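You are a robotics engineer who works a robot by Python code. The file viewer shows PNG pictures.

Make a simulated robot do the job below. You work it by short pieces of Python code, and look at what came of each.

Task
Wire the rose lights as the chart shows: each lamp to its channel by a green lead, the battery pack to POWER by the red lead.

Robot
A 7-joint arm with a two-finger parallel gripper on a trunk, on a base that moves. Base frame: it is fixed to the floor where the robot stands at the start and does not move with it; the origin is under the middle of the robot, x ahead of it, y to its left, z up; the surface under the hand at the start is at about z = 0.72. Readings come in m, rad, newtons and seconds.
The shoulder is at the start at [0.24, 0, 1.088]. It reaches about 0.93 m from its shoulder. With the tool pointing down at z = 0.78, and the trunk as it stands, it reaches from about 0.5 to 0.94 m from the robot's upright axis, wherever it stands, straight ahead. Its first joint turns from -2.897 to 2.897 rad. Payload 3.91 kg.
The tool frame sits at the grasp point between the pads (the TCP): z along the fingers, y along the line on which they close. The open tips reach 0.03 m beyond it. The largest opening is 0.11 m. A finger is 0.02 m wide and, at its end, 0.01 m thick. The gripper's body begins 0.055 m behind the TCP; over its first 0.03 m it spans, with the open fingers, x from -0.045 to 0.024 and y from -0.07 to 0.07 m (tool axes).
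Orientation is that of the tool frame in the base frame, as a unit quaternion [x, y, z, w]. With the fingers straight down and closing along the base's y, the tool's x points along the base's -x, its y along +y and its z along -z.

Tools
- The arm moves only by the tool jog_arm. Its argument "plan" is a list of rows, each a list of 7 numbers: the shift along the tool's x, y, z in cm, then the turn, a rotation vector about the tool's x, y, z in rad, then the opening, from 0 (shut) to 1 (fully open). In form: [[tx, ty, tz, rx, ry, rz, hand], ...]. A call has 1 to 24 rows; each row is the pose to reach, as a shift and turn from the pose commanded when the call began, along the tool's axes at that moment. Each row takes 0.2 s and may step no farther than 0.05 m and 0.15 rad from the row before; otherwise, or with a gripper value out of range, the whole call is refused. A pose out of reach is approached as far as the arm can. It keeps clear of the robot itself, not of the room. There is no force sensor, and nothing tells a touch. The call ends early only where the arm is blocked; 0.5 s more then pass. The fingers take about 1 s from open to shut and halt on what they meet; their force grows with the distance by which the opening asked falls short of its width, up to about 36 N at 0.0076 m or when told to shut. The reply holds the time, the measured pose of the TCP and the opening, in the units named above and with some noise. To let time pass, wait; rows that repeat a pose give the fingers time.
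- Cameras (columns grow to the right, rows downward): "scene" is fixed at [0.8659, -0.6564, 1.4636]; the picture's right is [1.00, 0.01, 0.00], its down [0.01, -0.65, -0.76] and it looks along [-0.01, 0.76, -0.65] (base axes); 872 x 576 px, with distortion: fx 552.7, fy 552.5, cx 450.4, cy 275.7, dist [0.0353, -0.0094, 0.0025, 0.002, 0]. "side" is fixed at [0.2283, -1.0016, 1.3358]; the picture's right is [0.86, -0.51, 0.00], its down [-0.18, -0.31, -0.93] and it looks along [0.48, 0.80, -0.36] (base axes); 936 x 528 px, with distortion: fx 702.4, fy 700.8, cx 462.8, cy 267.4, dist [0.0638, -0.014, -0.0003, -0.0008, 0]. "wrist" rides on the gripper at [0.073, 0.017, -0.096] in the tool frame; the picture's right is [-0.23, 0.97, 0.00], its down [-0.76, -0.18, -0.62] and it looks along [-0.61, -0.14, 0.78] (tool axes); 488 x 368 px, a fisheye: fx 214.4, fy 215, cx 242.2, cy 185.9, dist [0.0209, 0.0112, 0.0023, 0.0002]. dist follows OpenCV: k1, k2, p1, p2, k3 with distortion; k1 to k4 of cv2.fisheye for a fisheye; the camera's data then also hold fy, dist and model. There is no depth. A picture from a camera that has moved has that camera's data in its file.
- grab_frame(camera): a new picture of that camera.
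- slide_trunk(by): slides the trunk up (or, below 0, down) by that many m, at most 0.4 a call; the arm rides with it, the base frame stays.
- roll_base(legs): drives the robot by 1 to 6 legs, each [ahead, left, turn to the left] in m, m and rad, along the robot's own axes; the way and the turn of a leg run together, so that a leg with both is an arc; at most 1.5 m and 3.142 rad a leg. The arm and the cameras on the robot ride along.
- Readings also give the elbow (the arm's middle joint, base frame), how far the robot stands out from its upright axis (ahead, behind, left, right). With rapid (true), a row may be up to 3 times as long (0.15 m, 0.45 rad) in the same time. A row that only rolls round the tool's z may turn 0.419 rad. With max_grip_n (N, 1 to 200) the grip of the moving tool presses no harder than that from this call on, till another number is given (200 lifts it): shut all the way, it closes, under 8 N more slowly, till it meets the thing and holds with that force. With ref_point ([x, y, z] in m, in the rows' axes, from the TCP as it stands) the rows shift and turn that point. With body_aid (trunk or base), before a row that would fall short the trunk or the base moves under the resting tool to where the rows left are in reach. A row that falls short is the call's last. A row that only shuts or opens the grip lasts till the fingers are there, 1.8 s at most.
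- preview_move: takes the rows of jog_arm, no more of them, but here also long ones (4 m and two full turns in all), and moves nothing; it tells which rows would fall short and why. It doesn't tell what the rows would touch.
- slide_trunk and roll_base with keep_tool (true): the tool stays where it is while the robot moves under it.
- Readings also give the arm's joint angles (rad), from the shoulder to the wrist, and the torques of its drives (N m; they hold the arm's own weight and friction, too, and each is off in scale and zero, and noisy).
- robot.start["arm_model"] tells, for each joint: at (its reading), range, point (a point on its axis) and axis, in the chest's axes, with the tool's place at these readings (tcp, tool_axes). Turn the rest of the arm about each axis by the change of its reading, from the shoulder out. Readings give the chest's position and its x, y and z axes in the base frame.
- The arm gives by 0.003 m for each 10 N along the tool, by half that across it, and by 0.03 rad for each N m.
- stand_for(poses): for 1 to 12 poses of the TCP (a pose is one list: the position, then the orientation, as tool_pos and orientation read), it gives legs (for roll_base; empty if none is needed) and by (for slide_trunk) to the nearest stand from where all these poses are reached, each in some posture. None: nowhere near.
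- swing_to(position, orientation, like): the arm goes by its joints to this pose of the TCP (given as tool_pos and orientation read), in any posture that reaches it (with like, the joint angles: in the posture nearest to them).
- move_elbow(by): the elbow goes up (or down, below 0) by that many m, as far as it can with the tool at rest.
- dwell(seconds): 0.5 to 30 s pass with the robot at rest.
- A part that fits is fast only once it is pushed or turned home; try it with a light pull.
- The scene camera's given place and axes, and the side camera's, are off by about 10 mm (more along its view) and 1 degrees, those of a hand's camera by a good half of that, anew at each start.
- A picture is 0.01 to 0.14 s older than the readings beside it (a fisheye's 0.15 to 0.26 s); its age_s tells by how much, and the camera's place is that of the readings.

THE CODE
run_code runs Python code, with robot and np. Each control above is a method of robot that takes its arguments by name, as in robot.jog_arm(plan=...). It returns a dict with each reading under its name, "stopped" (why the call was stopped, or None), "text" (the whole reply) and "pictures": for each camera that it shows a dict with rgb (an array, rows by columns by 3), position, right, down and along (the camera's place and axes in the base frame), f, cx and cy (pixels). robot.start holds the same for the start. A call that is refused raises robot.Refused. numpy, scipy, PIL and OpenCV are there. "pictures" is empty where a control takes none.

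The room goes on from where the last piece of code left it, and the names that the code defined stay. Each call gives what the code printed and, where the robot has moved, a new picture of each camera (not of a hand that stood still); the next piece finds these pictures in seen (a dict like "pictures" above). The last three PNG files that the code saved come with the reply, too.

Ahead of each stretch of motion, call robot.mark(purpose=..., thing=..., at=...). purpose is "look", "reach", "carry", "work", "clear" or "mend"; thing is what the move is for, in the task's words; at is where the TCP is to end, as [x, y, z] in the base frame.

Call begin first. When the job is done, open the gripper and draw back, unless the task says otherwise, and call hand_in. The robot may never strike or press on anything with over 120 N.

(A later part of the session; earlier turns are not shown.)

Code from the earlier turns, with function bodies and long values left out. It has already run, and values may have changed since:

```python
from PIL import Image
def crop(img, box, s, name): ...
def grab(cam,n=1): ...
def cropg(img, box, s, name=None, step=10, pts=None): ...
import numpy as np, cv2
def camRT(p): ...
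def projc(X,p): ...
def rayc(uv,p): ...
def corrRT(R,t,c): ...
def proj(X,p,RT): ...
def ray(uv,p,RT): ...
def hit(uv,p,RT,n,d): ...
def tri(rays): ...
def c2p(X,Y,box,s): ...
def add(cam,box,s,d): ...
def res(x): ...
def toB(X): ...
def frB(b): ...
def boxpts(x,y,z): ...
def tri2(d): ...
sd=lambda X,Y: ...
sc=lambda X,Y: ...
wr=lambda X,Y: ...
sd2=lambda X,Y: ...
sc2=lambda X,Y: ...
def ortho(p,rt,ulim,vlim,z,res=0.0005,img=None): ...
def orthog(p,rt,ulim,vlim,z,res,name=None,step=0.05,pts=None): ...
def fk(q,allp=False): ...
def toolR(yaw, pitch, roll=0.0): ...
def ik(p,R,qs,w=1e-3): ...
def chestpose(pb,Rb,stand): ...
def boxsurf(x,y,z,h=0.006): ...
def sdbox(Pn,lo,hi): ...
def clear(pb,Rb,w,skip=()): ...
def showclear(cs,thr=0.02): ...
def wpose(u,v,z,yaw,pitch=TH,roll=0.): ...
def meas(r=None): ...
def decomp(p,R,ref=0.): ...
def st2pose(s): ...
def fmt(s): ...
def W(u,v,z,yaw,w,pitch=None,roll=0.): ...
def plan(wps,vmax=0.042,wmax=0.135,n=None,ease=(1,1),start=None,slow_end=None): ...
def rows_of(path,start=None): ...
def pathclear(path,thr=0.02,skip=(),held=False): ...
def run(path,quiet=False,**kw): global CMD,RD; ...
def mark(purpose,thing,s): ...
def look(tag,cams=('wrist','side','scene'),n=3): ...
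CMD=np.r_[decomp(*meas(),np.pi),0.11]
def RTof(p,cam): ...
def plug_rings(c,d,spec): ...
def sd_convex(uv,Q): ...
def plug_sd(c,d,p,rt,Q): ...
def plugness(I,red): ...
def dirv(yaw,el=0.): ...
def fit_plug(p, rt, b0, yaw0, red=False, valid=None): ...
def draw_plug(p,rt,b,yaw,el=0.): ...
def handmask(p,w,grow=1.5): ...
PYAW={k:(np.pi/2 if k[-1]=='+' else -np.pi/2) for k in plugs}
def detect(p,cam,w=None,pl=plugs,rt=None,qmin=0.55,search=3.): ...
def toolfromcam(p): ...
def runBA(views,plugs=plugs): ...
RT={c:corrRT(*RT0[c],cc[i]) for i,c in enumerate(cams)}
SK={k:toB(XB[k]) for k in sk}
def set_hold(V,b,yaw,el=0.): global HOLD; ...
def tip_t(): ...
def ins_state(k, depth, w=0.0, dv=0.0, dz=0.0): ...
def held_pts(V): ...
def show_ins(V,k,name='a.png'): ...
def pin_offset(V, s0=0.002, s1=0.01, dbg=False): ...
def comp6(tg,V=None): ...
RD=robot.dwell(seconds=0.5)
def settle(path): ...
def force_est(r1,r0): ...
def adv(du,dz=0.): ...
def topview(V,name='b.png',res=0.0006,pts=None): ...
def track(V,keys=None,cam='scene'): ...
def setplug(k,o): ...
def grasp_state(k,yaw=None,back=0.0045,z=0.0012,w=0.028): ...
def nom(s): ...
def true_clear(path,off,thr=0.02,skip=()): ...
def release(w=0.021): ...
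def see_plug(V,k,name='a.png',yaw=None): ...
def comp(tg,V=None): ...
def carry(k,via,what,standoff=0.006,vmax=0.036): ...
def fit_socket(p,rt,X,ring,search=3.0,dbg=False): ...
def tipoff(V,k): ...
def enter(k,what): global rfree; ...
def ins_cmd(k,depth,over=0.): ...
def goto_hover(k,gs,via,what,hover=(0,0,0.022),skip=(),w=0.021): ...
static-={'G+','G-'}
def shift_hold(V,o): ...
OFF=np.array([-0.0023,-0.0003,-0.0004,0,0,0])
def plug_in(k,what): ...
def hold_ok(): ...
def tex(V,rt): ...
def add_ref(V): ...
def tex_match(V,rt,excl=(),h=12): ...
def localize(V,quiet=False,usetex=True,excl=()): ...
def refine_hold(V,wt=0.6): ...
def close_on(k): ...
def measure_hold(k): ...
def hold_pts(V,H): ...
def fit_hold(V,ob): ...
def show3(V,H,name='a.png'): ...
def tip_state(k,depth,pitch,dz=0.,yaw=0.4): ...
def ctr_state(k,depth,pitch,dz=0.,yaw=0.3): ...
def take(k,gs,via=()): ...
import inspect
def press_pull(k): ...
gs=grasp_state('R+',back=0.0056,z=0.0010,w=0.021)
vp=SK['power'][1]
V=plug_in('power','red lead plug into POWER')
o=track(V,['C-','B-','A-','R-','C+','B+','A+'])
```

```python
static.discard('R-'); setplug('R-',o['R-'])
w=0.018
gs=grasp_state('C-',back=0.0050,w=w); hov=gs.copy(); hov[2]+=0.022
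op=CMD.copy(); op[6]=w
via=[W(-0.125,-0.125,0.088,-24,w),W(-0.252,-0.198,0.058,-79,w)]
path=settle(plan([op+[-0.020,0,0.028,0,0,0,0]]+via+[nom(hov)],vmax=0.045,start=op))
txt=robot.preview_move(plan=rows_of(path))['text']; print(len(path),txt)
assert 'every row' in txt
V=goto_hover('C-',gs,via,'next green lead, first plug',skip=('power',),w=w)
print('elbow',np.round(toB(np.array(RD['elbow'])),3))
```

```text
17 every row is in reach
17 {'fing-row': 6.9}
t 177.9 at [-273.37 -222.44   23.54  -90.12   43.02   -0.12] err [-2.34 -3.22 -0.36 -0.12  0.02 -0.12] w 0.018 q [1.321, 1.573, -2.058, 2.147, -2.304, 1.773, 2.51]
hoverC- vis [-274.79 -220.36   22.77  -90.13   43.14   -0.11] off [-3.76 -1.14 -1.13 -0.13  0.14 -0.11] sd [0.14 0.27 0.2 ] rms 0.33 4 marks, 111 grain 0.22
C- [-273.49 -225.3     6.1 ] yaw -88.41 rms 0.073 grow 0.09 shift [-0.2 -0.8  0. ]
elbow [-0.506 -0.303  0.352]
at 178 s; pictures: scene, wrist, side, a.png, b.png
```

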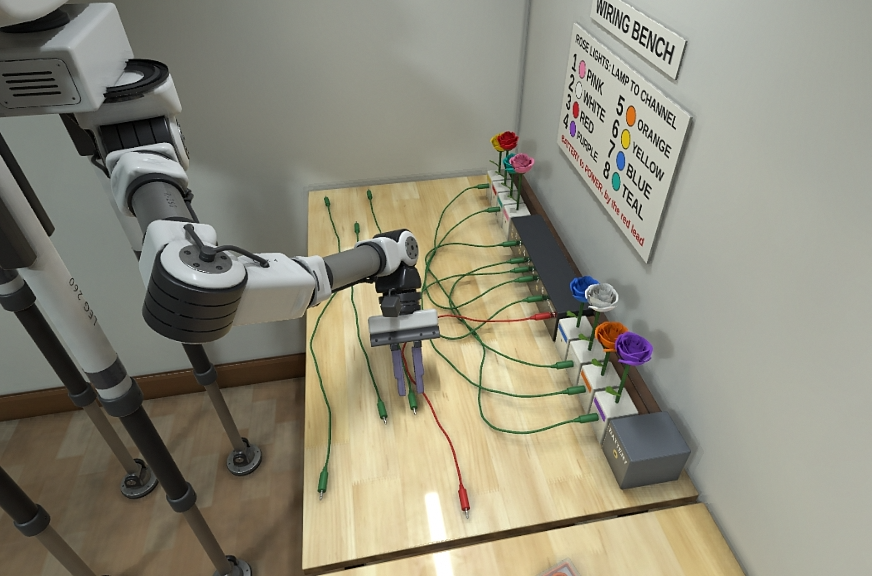

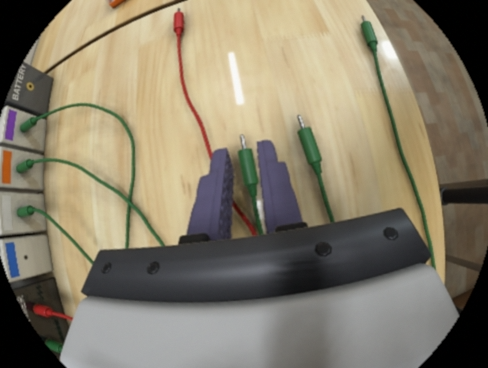

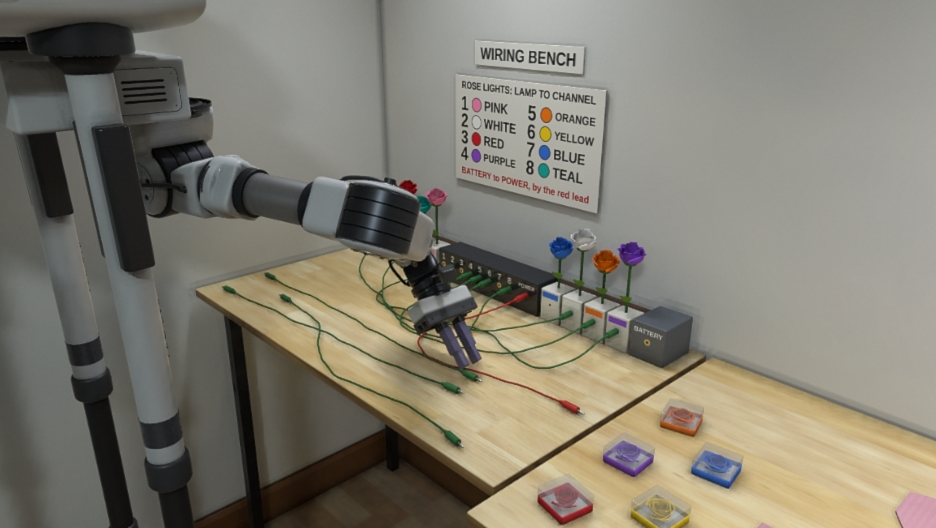

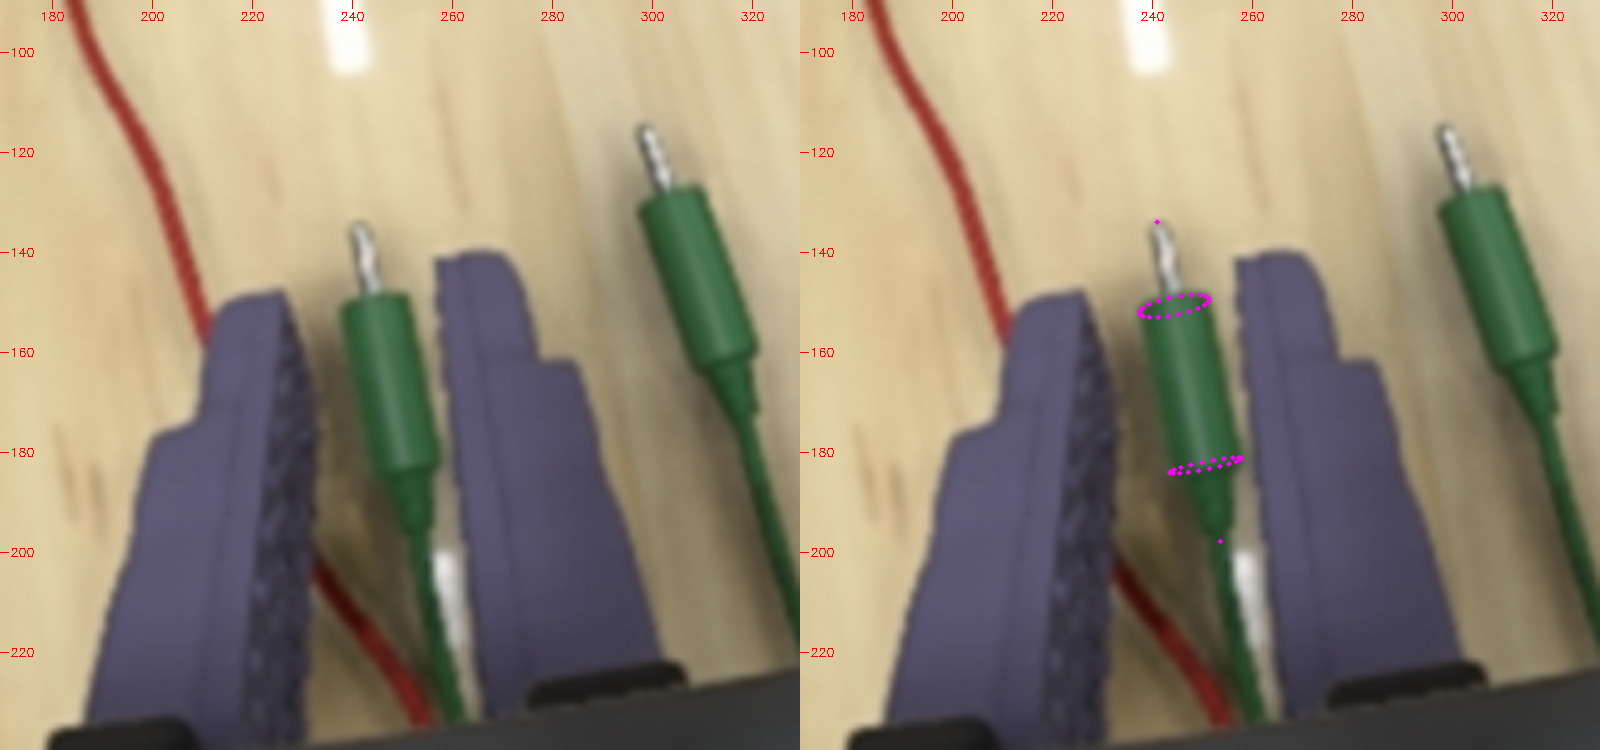

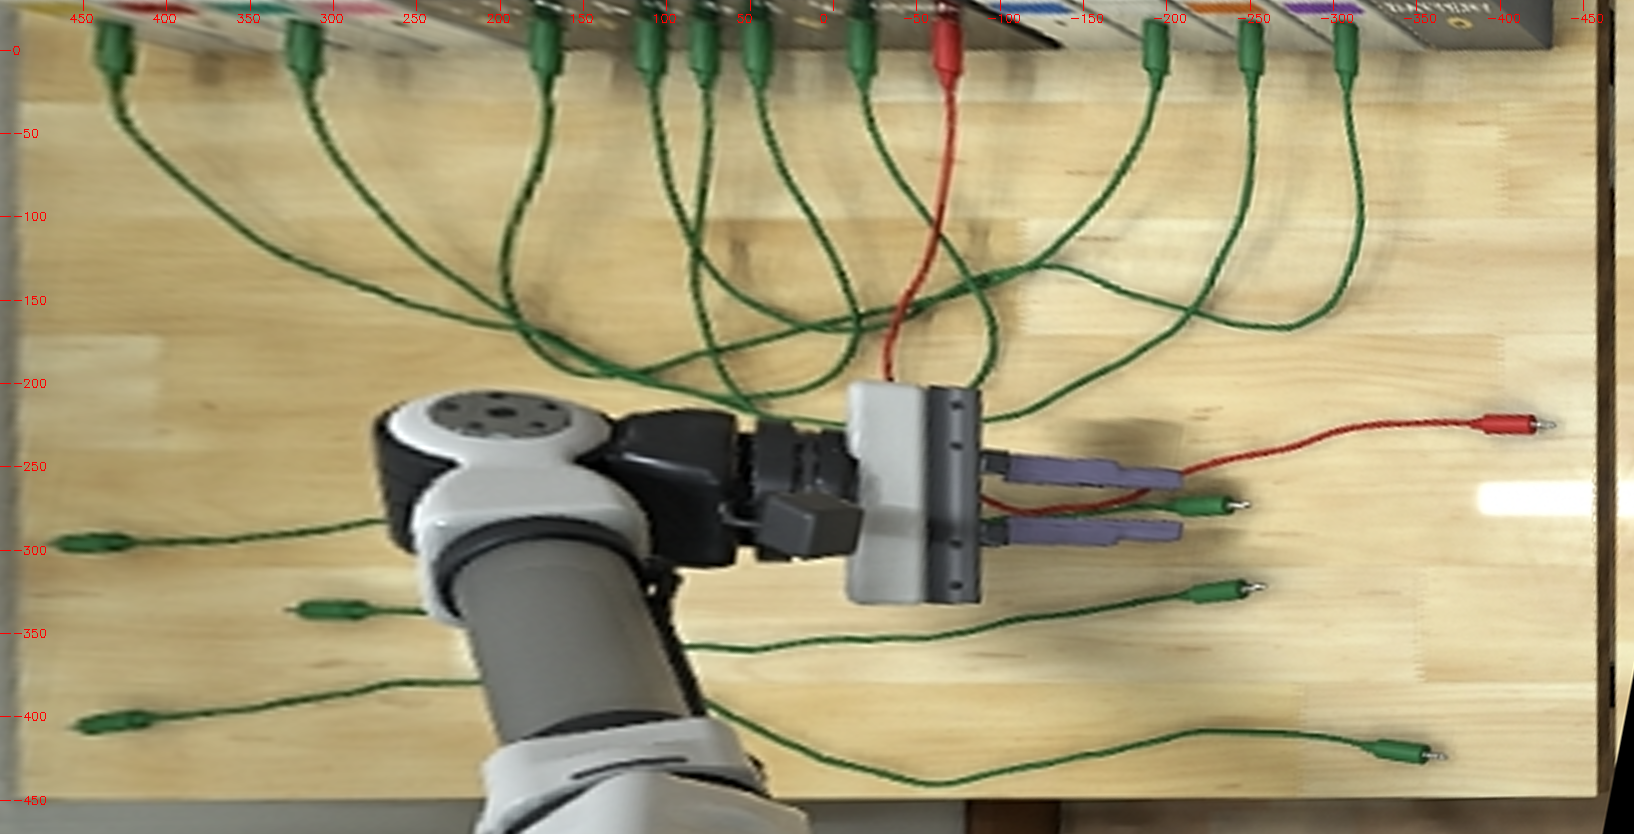

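```python
add_ref(V); gs=grasp_state('C-',back=0.0052,z=0.0005,w=0.018); gs[0]-=0.0008; V=take('C-',gs); hold_ok()
```

```text
t 179.6 at [-271.78 -220.65    2.79  -88.52   43.23   -0.08] err [-1.1  -1.69  0.86 -0.11  0.23 -0.08] w 0.0101 q [1.307, 1.545, -2.105, 2.124, -2.353, 1.742, 2.51]
  drop B- [0.2 0.9]
heldC- vis [-273.35 -219.36    0.55  -88.54   43.08   -0.12] off [-2.67 -0.4  -1.39 -0.13  0.08 -0.12] sd [0.11 0.24 0.15] rms 0.1 2 marks, 115 grain 0.18
C- [-272.61 -226.25    6.1 ] yaw -89.73 rms 0.071 grow -0.38 shift [ 0.6 -2.9  0. ]
hold: centre from wedge [6.92 0.55 5.54] yaw -1.18 el -0.09
pin offset 0.0 0.092 pin mid lateral 0.15 yaw -0.67
at 180 s; pictures: scene, wrist, side, c.png
```

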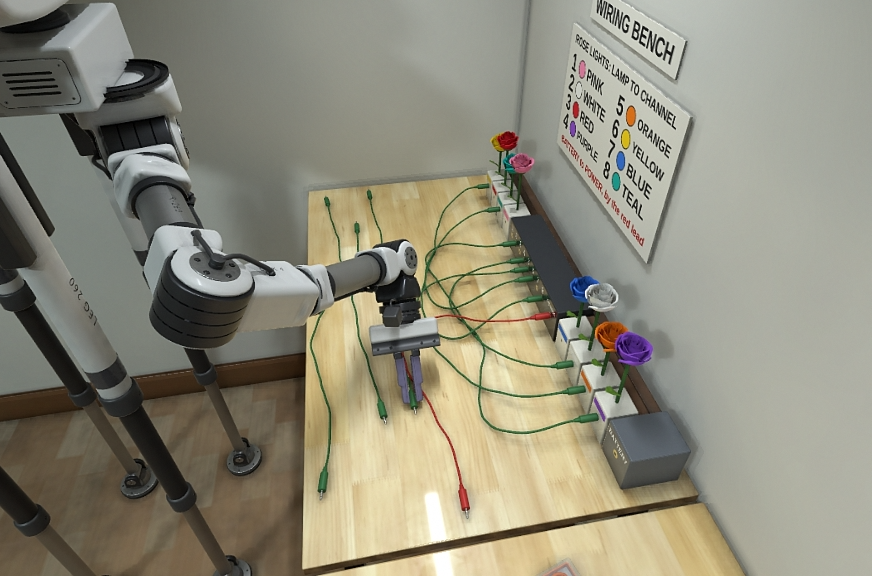

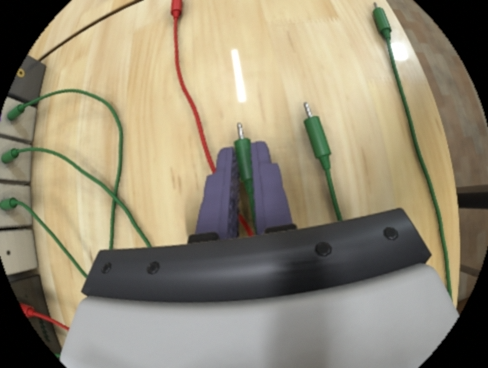

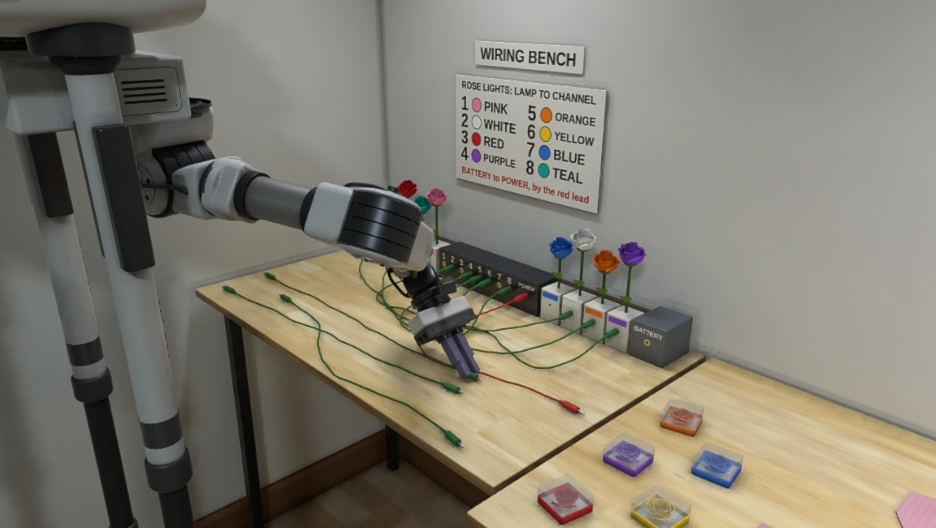

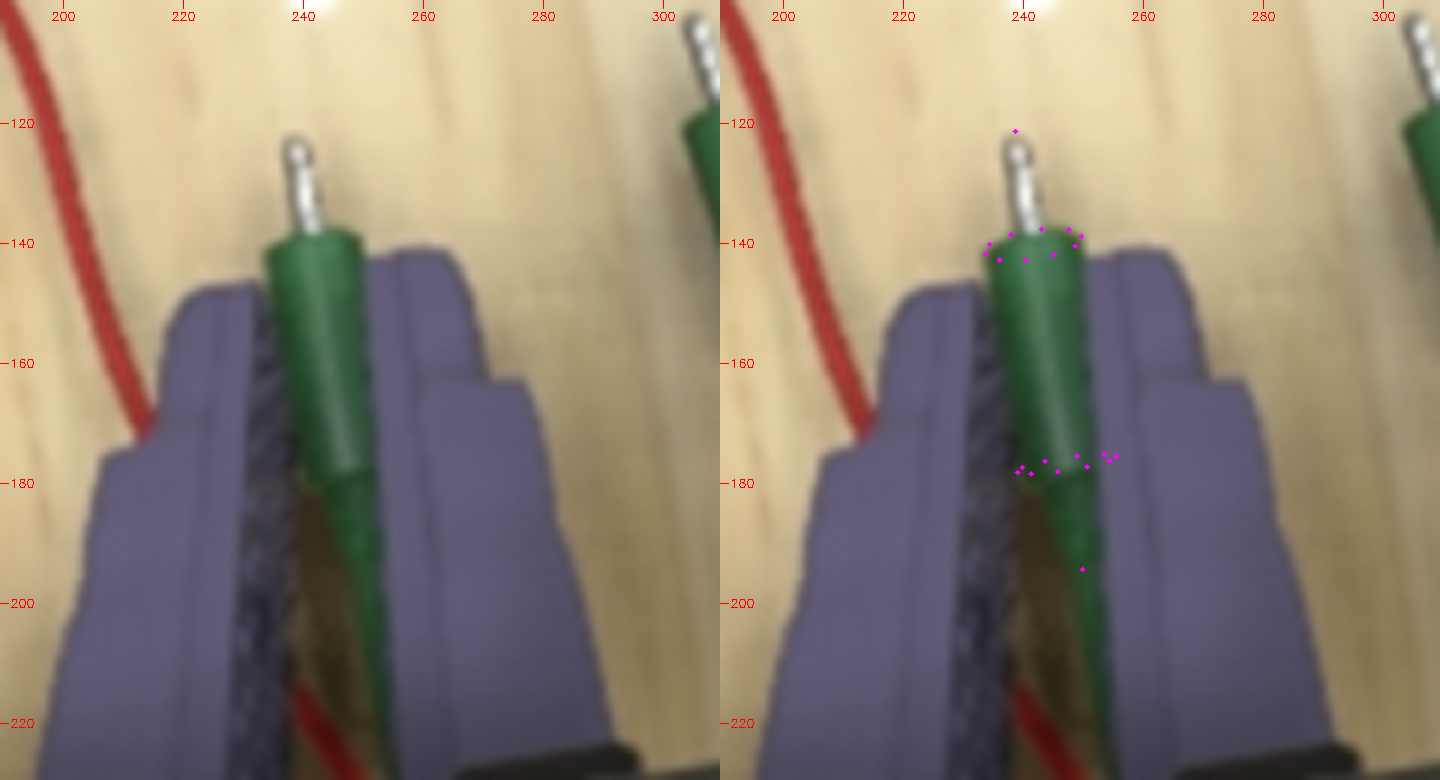

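```python
vp=SK['c3'][1]
V=carry('c3',[W(-0.268,-0.214,0.036,-82,0),W(-0.182,-0.150,0.090,-40,0),W(-0.100,-0.010,0.098,-6,0),W(-0.068,vp-0.012,0.068,0,0),W(-0.055,vp,0.042,0,0)],'green lead plug to channel 3',vmax=0.038)
print('elbow',np.round(toB(np.array(RD['elbow'])),3))
```

```text
20 {'fing-table': 1.5, 'fing-plug': 7.1}
t 183.9 at [-39.36  92.73  35.23   0.83  42.96  -0.04] err [-1.2  -1.71  0.58  0.15 -0.13 -0.04] w 0.0104 q [0.784, 1.651, -2.039, 1.948, -2.539, 0.967, 1.625]
prec3 vis [-40.98  92.64  33.54   0.81  42.99  -0.11] off [-2.82 -1.8  -1.1   0.14 -0.09 -0.11] sd [0.09 0.1  0.15] rms 0.09 5 marks, 41 grain 0.37
tip - socket (mm) [-6.51 -1.4  -0.76]
pin [-0.0001  0.0914]
elbow [-0.35  -0.19   0.377]
at 184 s; pictures: scene, wrist, side, a.png, b.png
```

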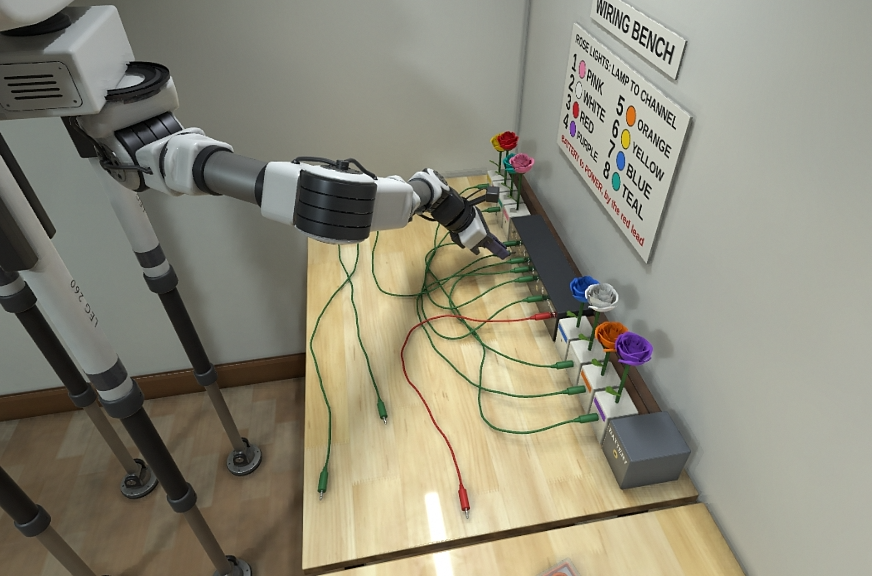

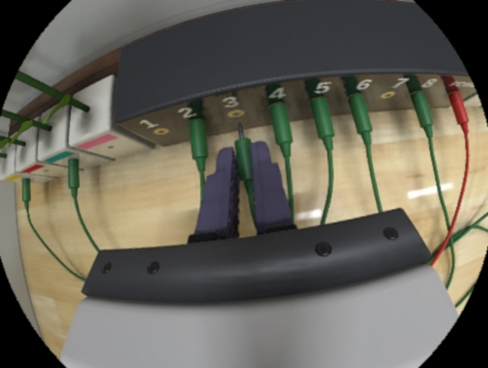

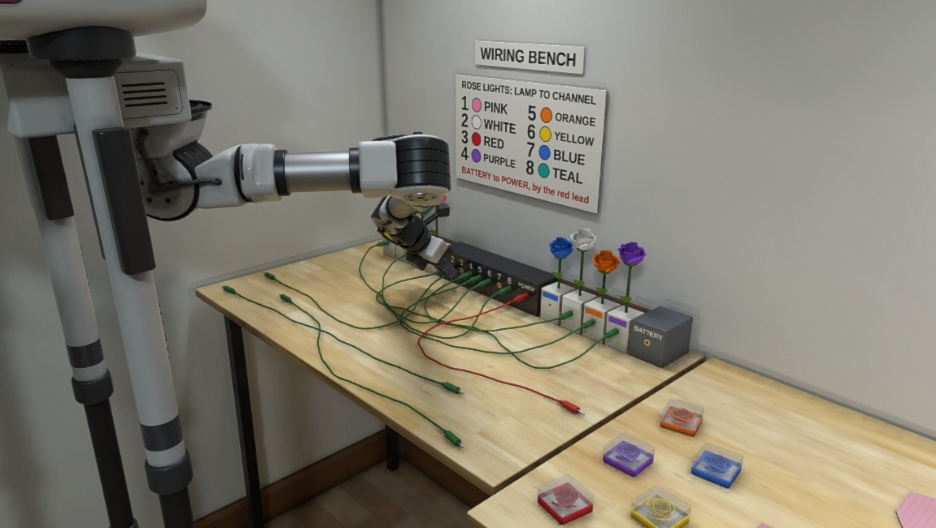

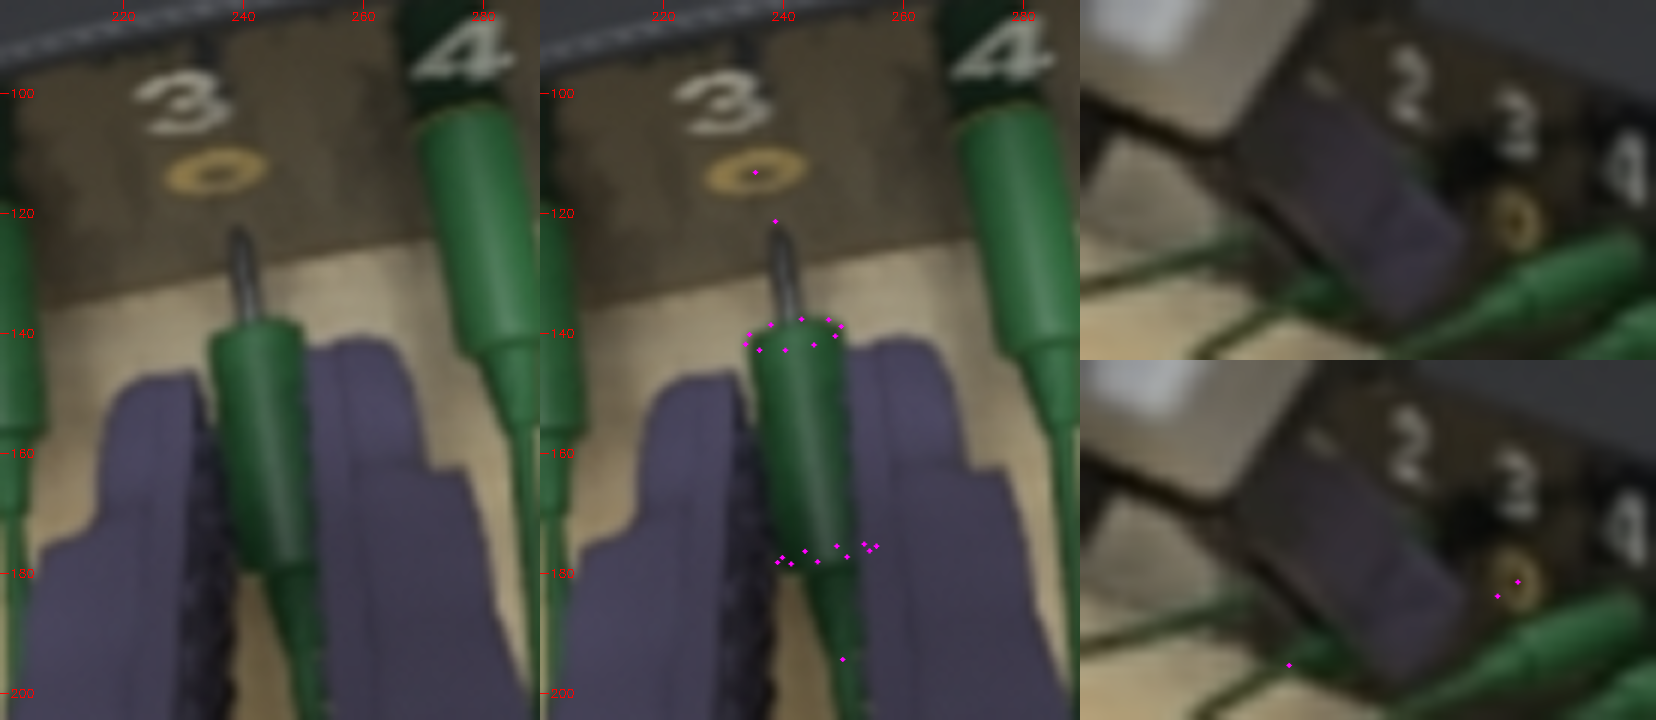

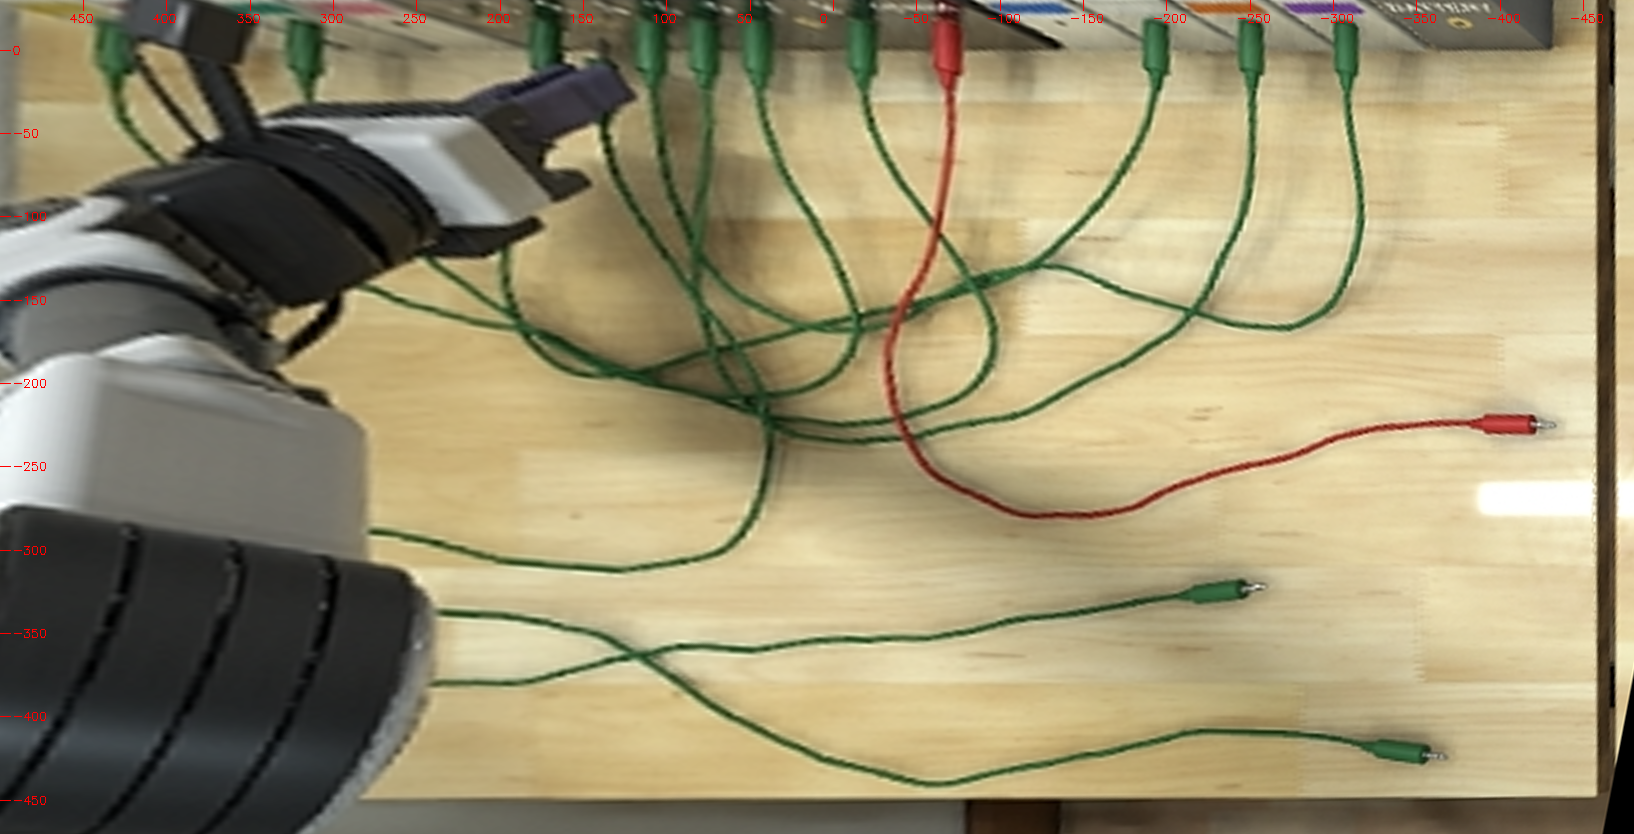

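```python
V=plug_in('c3','green lead plug into channel 3')
o=track(V,['C+','B+','A+'],'side'); print({k:(np.round(o[k][0]*1e3,1),np.degrees(o[k][1]).round(1)) for k in o})
S=grab('side',8); cropg(S['rgb'],(290,305,350,355),20,'c.png',step=10)
```

```text
t 185.6 at [-29.29  94.52  35.39   0.44  43.2    0.21] err [-3.15 -1.42  0.03 -0.1   0.02  0.11] w 0.0104 q [0.771, 1.644, -2.032, 1.915, -2.529, 0.955, 1.613]
inc3 vis [-30.93  93.99  34.18   0.51  43.29   0.17] off [-4.79 -1.94 -1.17 -0.02  0.11  0.06] sd [0.11 0.14 0.16] rms 0.13 4 marks, 28 grain 0.35
tip - socket (mm) [ 3.51 -0.26  0.05]
force [2.2 2.2 2.8]
press force [12.9  4.8 -1.7]
home depth [14.61 -0.19 -0.06] off [-7.39 -1.76  0.3  -0.21 -0.01  0.01]
pull force [-4.8  2.6  3.6]
tip - socket (mm) [14.6  -0.18  0.14]
moved under pull -0.0 off [-0.27 -1.76 -2.02 -0.22  0.29 -0.01]
{'C+': (array([-295.8,  439.7,    6.1]), np.float64(89.1)), 'B+': (array([-402.7,  425.8,    6.1]), np.float64(94.5)), 'A+': (array([-335.7,  295.7,    6.1]), np.float64(87.1))}
at 188 s; pictures: scene, wrist, side, a.png, b.png, c.png
```

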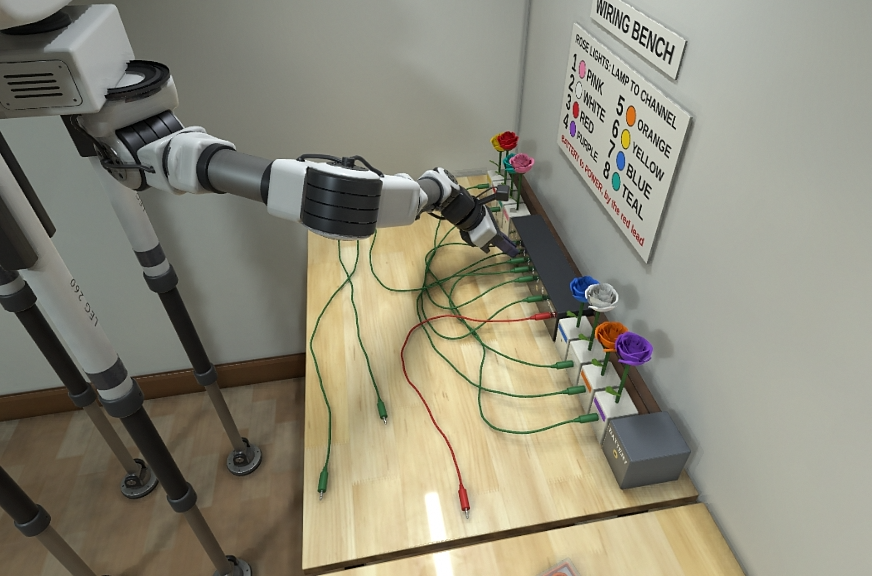

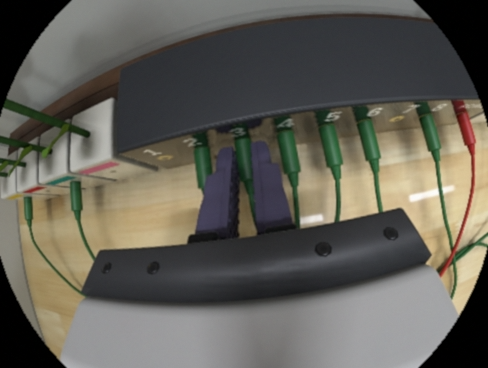

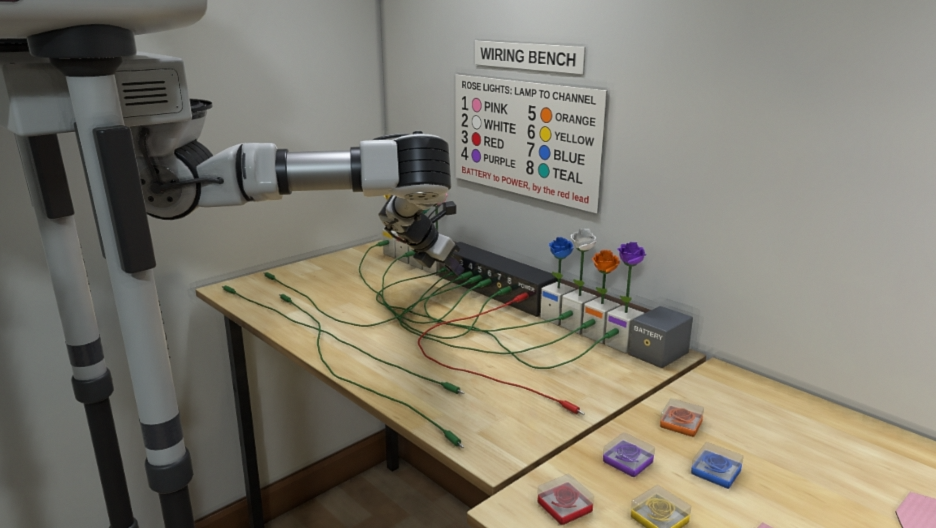

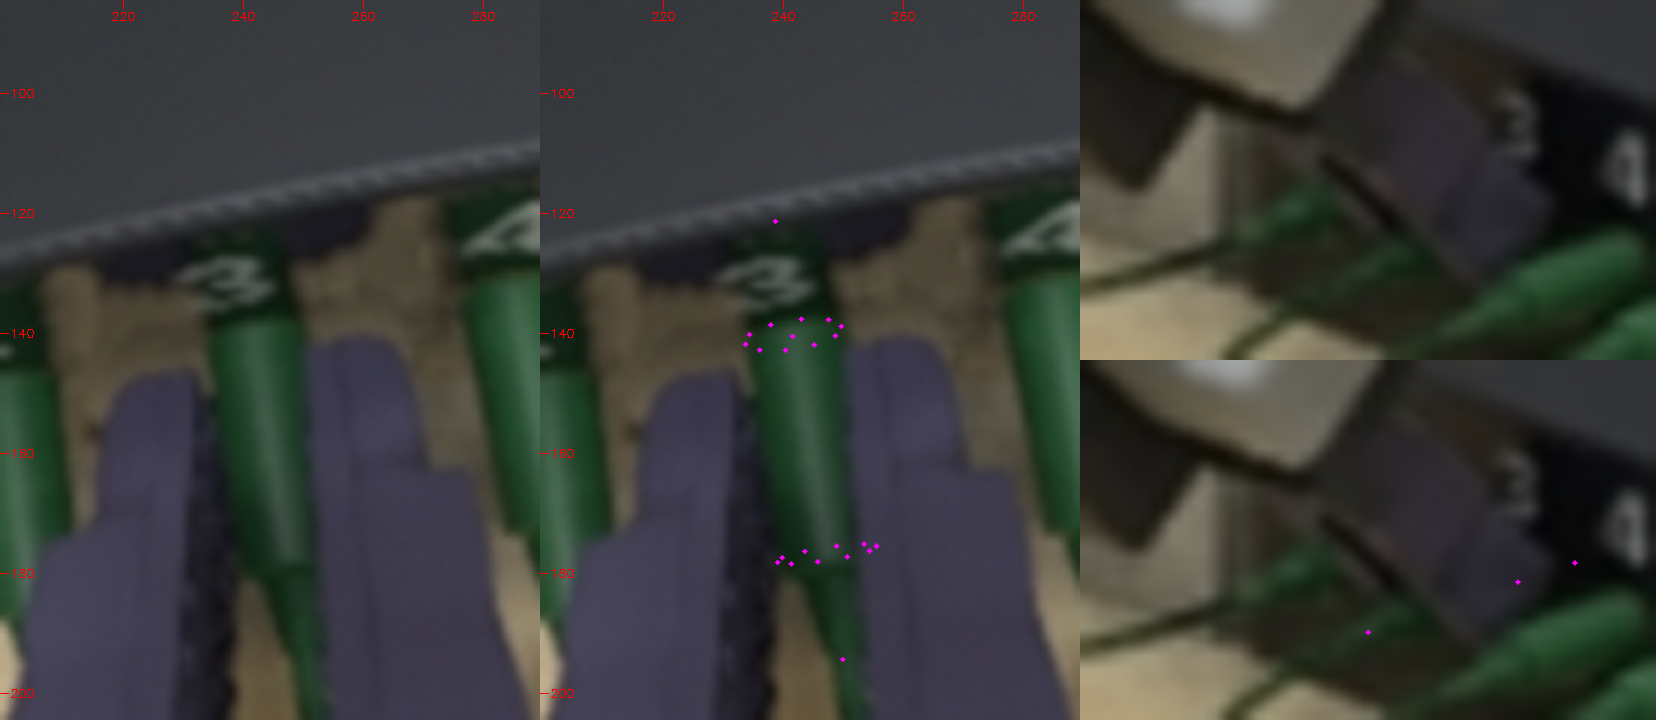

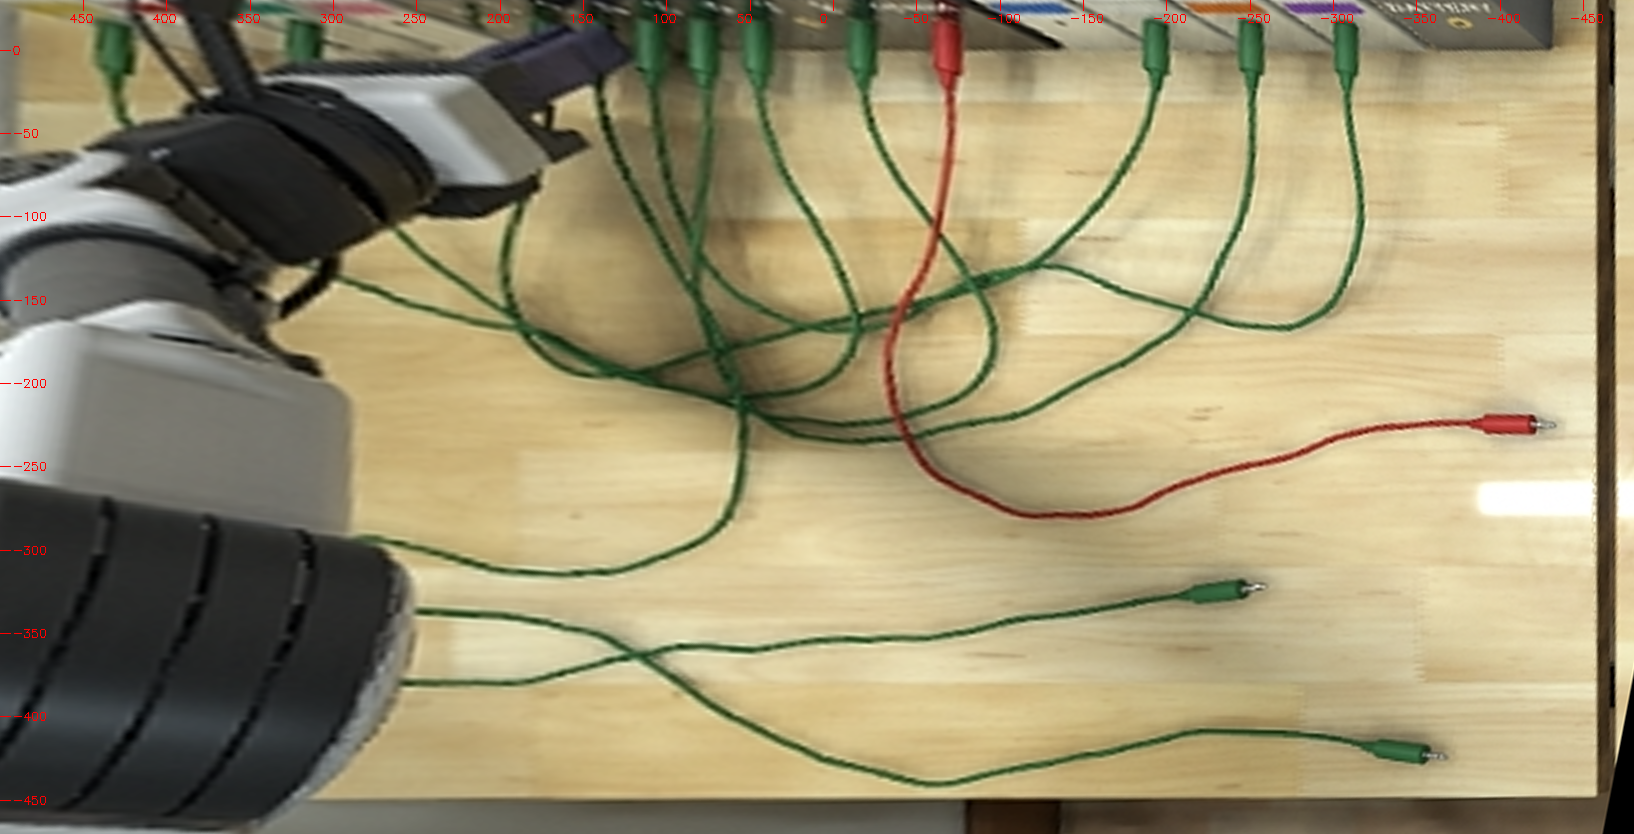

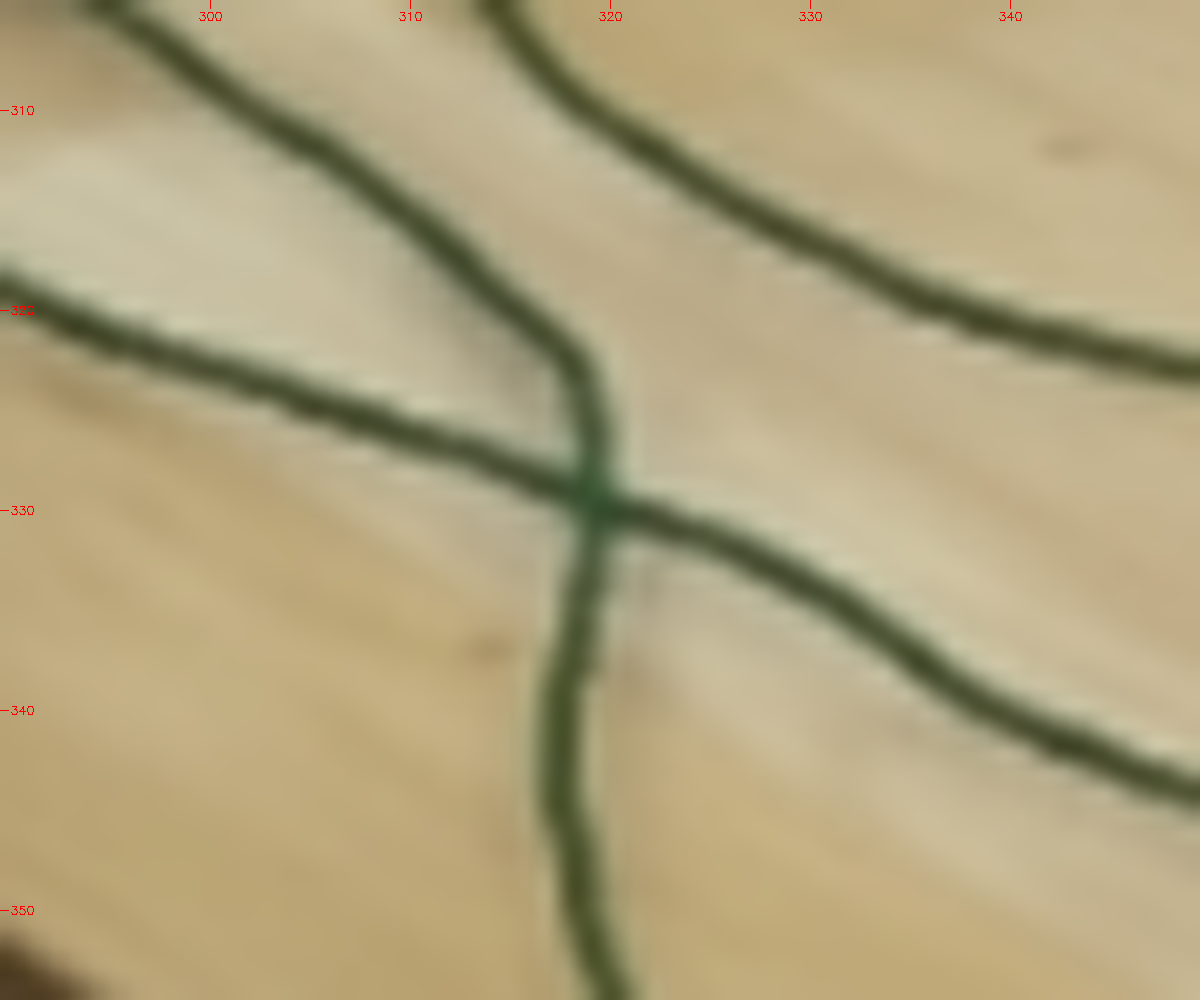

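```python
w=0.021
setplug('C+',o['C+']); PYAW['C+']=np.radians(90)
gs=grasp_state('C+',back=0.0052,w=w); hov=gs.copy(); hov[2]+=0.022
op=CMD.copy(); op[6]=w
via=[W(-0.095,0.135,0.098,8,w),W(-0.205,0.295,0.09,52,w),W(-0.286,0.415,0.05,85,w)]
path=settle(plan([op+[-0.020,0,0.028,0,0,0,0]]+via+[nom(hov)],vmax=0.045,start=op))
txt=robot.preview_move(plan=rows_of(path))['text']; print(len(path),txt)
print(true_clear(path,OFF,0.05,skip=('c3',)))
print({k:round(v*1e3,1) for k,v in clear(*st2pose(gs),0.023).items()})
a=orthog(S,RT['side'],(-0.42,-0.30),(0.0,0.24),0.002,0.0003,None); b=orthog(grab('scene',6),RT['scene'],(-0.42,-0.30),(0.0,0.24),0.002,0.0003,None)
a=np.asarray(a).astype(float); b=np.asarray(b).astype(float)
m=np.stack([a[...,0]/np.median(a[...,0]),b[...,0]/np.median(b[...,0]),b[...,0]/np.median(b[...,0])],-1)
Image.fromarray(np.clip(m*200,0,255).astype(np.uint8)).resize((1600,800)).save('c.png')
```

```text
18 every row is in reach
{'fing-table': 23.5, 'fing-row': 7.1, 'fing-lwall': 45.9, 'fing-plug': 1.5}
{'body-table': np.float64(39.8), 'body-row': np.float64(237.8), 'body-wall': np.float64(341.8), 'body-lwall': np.float64(71.4), 'body-rose': np.float64(232.5), 'body-plug': np.float64(197.9), 'fing-table': np.float64(1.5), 'fing-row': np.float64(269.3), 'fing-wall': np.float64(377.3), 'fing-lwall': np.float64(45.9), 'fing-rose': np.float64(269.0), 'fing-plug': np.float64(229.5)}
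at 188 s; pictures: scene, wrist, side, c.png
```

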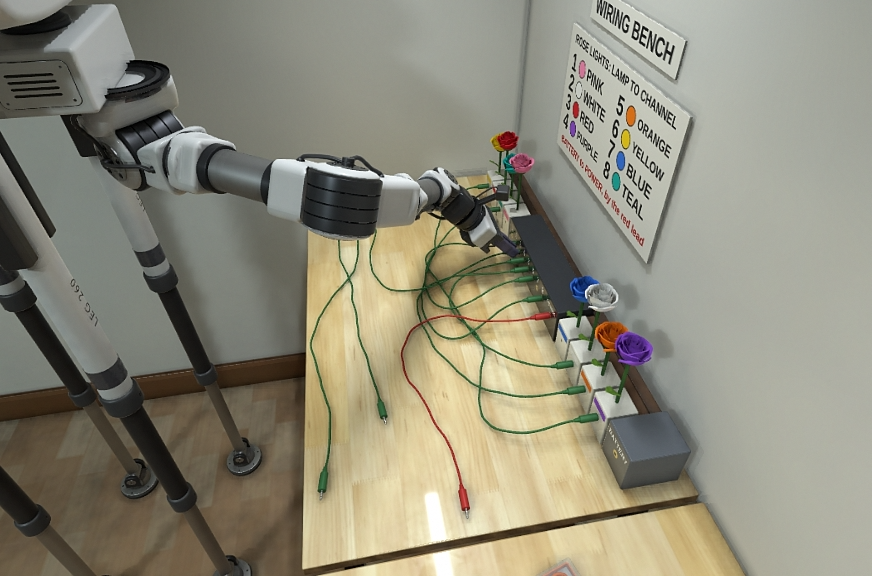

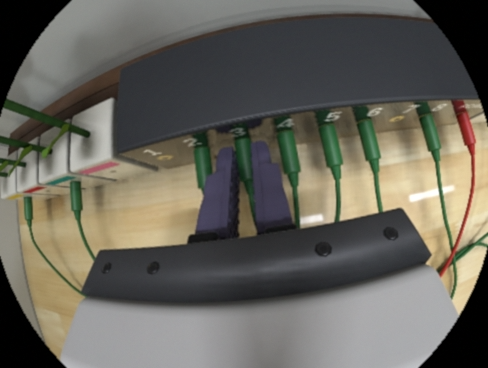

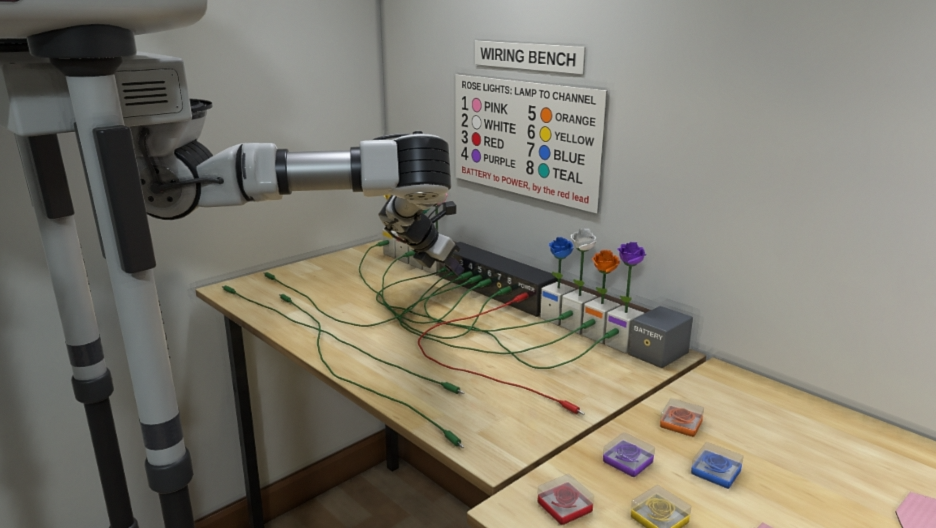

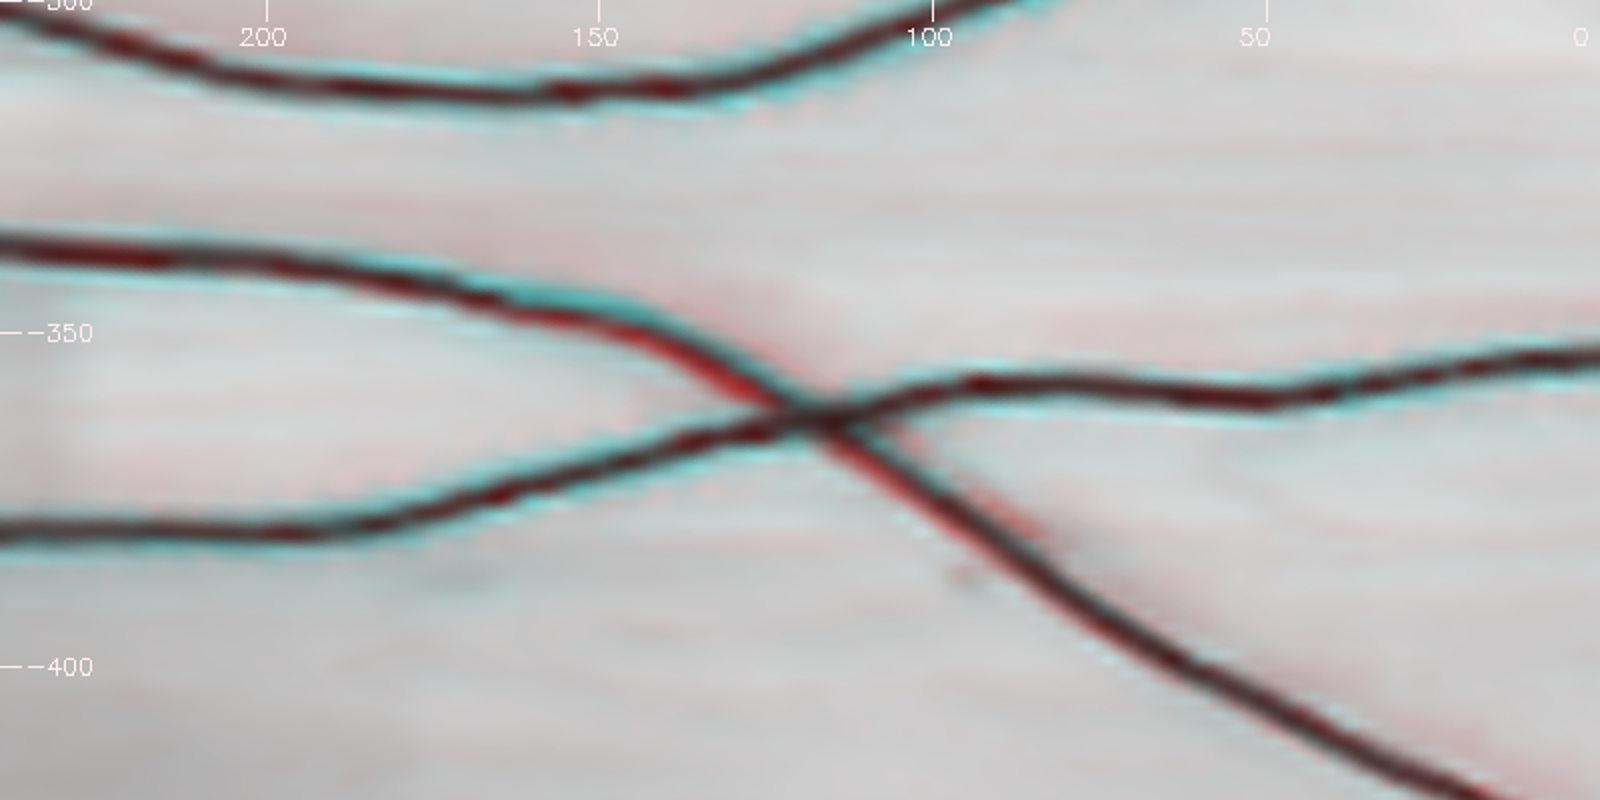

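```python
w=0.019
gs=grasp_state('C+',back=0.0052,w=w)
via=[W(-0.095,0.135,0.098,8,w),W(-0.205,0.295,0.09,52,w),W(-0.286,0.415,0.05,85,w)]
V=goto_hover('C+',gs,via,'green lead, free plug',skip=('c3',),w=w)
print('elbow',np.round(toB(np.array(RD['elbow'])),3))
```

```text
18 {'fing-row': 7.1, 'fing-plug': 2.5}
t 192.9 at [-294.65  433.03   23.18   90.14   42.76   -0.11] err [-1.17 -1.77 -0.72  0.14 -0.24 -0.11] w 0.0195 q [0.197, 1.806, -2.215, 2.025, -2.368, 0.208, 0.876]
hoverC+ vis [-295.71  432.8    22.1    90.06   42.98   -0.19] off [-2.23 -2.   -1.8   0.06 -0.02 -0.19] sd [0.25 0.29 0.25] rms 0.04 1 marks, 32 grain 0.2
C+ [-295.92  439.26    6.1 ] yaw 91.42 rms 0.098 grow -0.2 shift [-0.1 -0.4  0. ]
elbow [-0.275 -0.002  0.429]
at 193 s; pictures: scene, wrist, side, a.png, b.png
```

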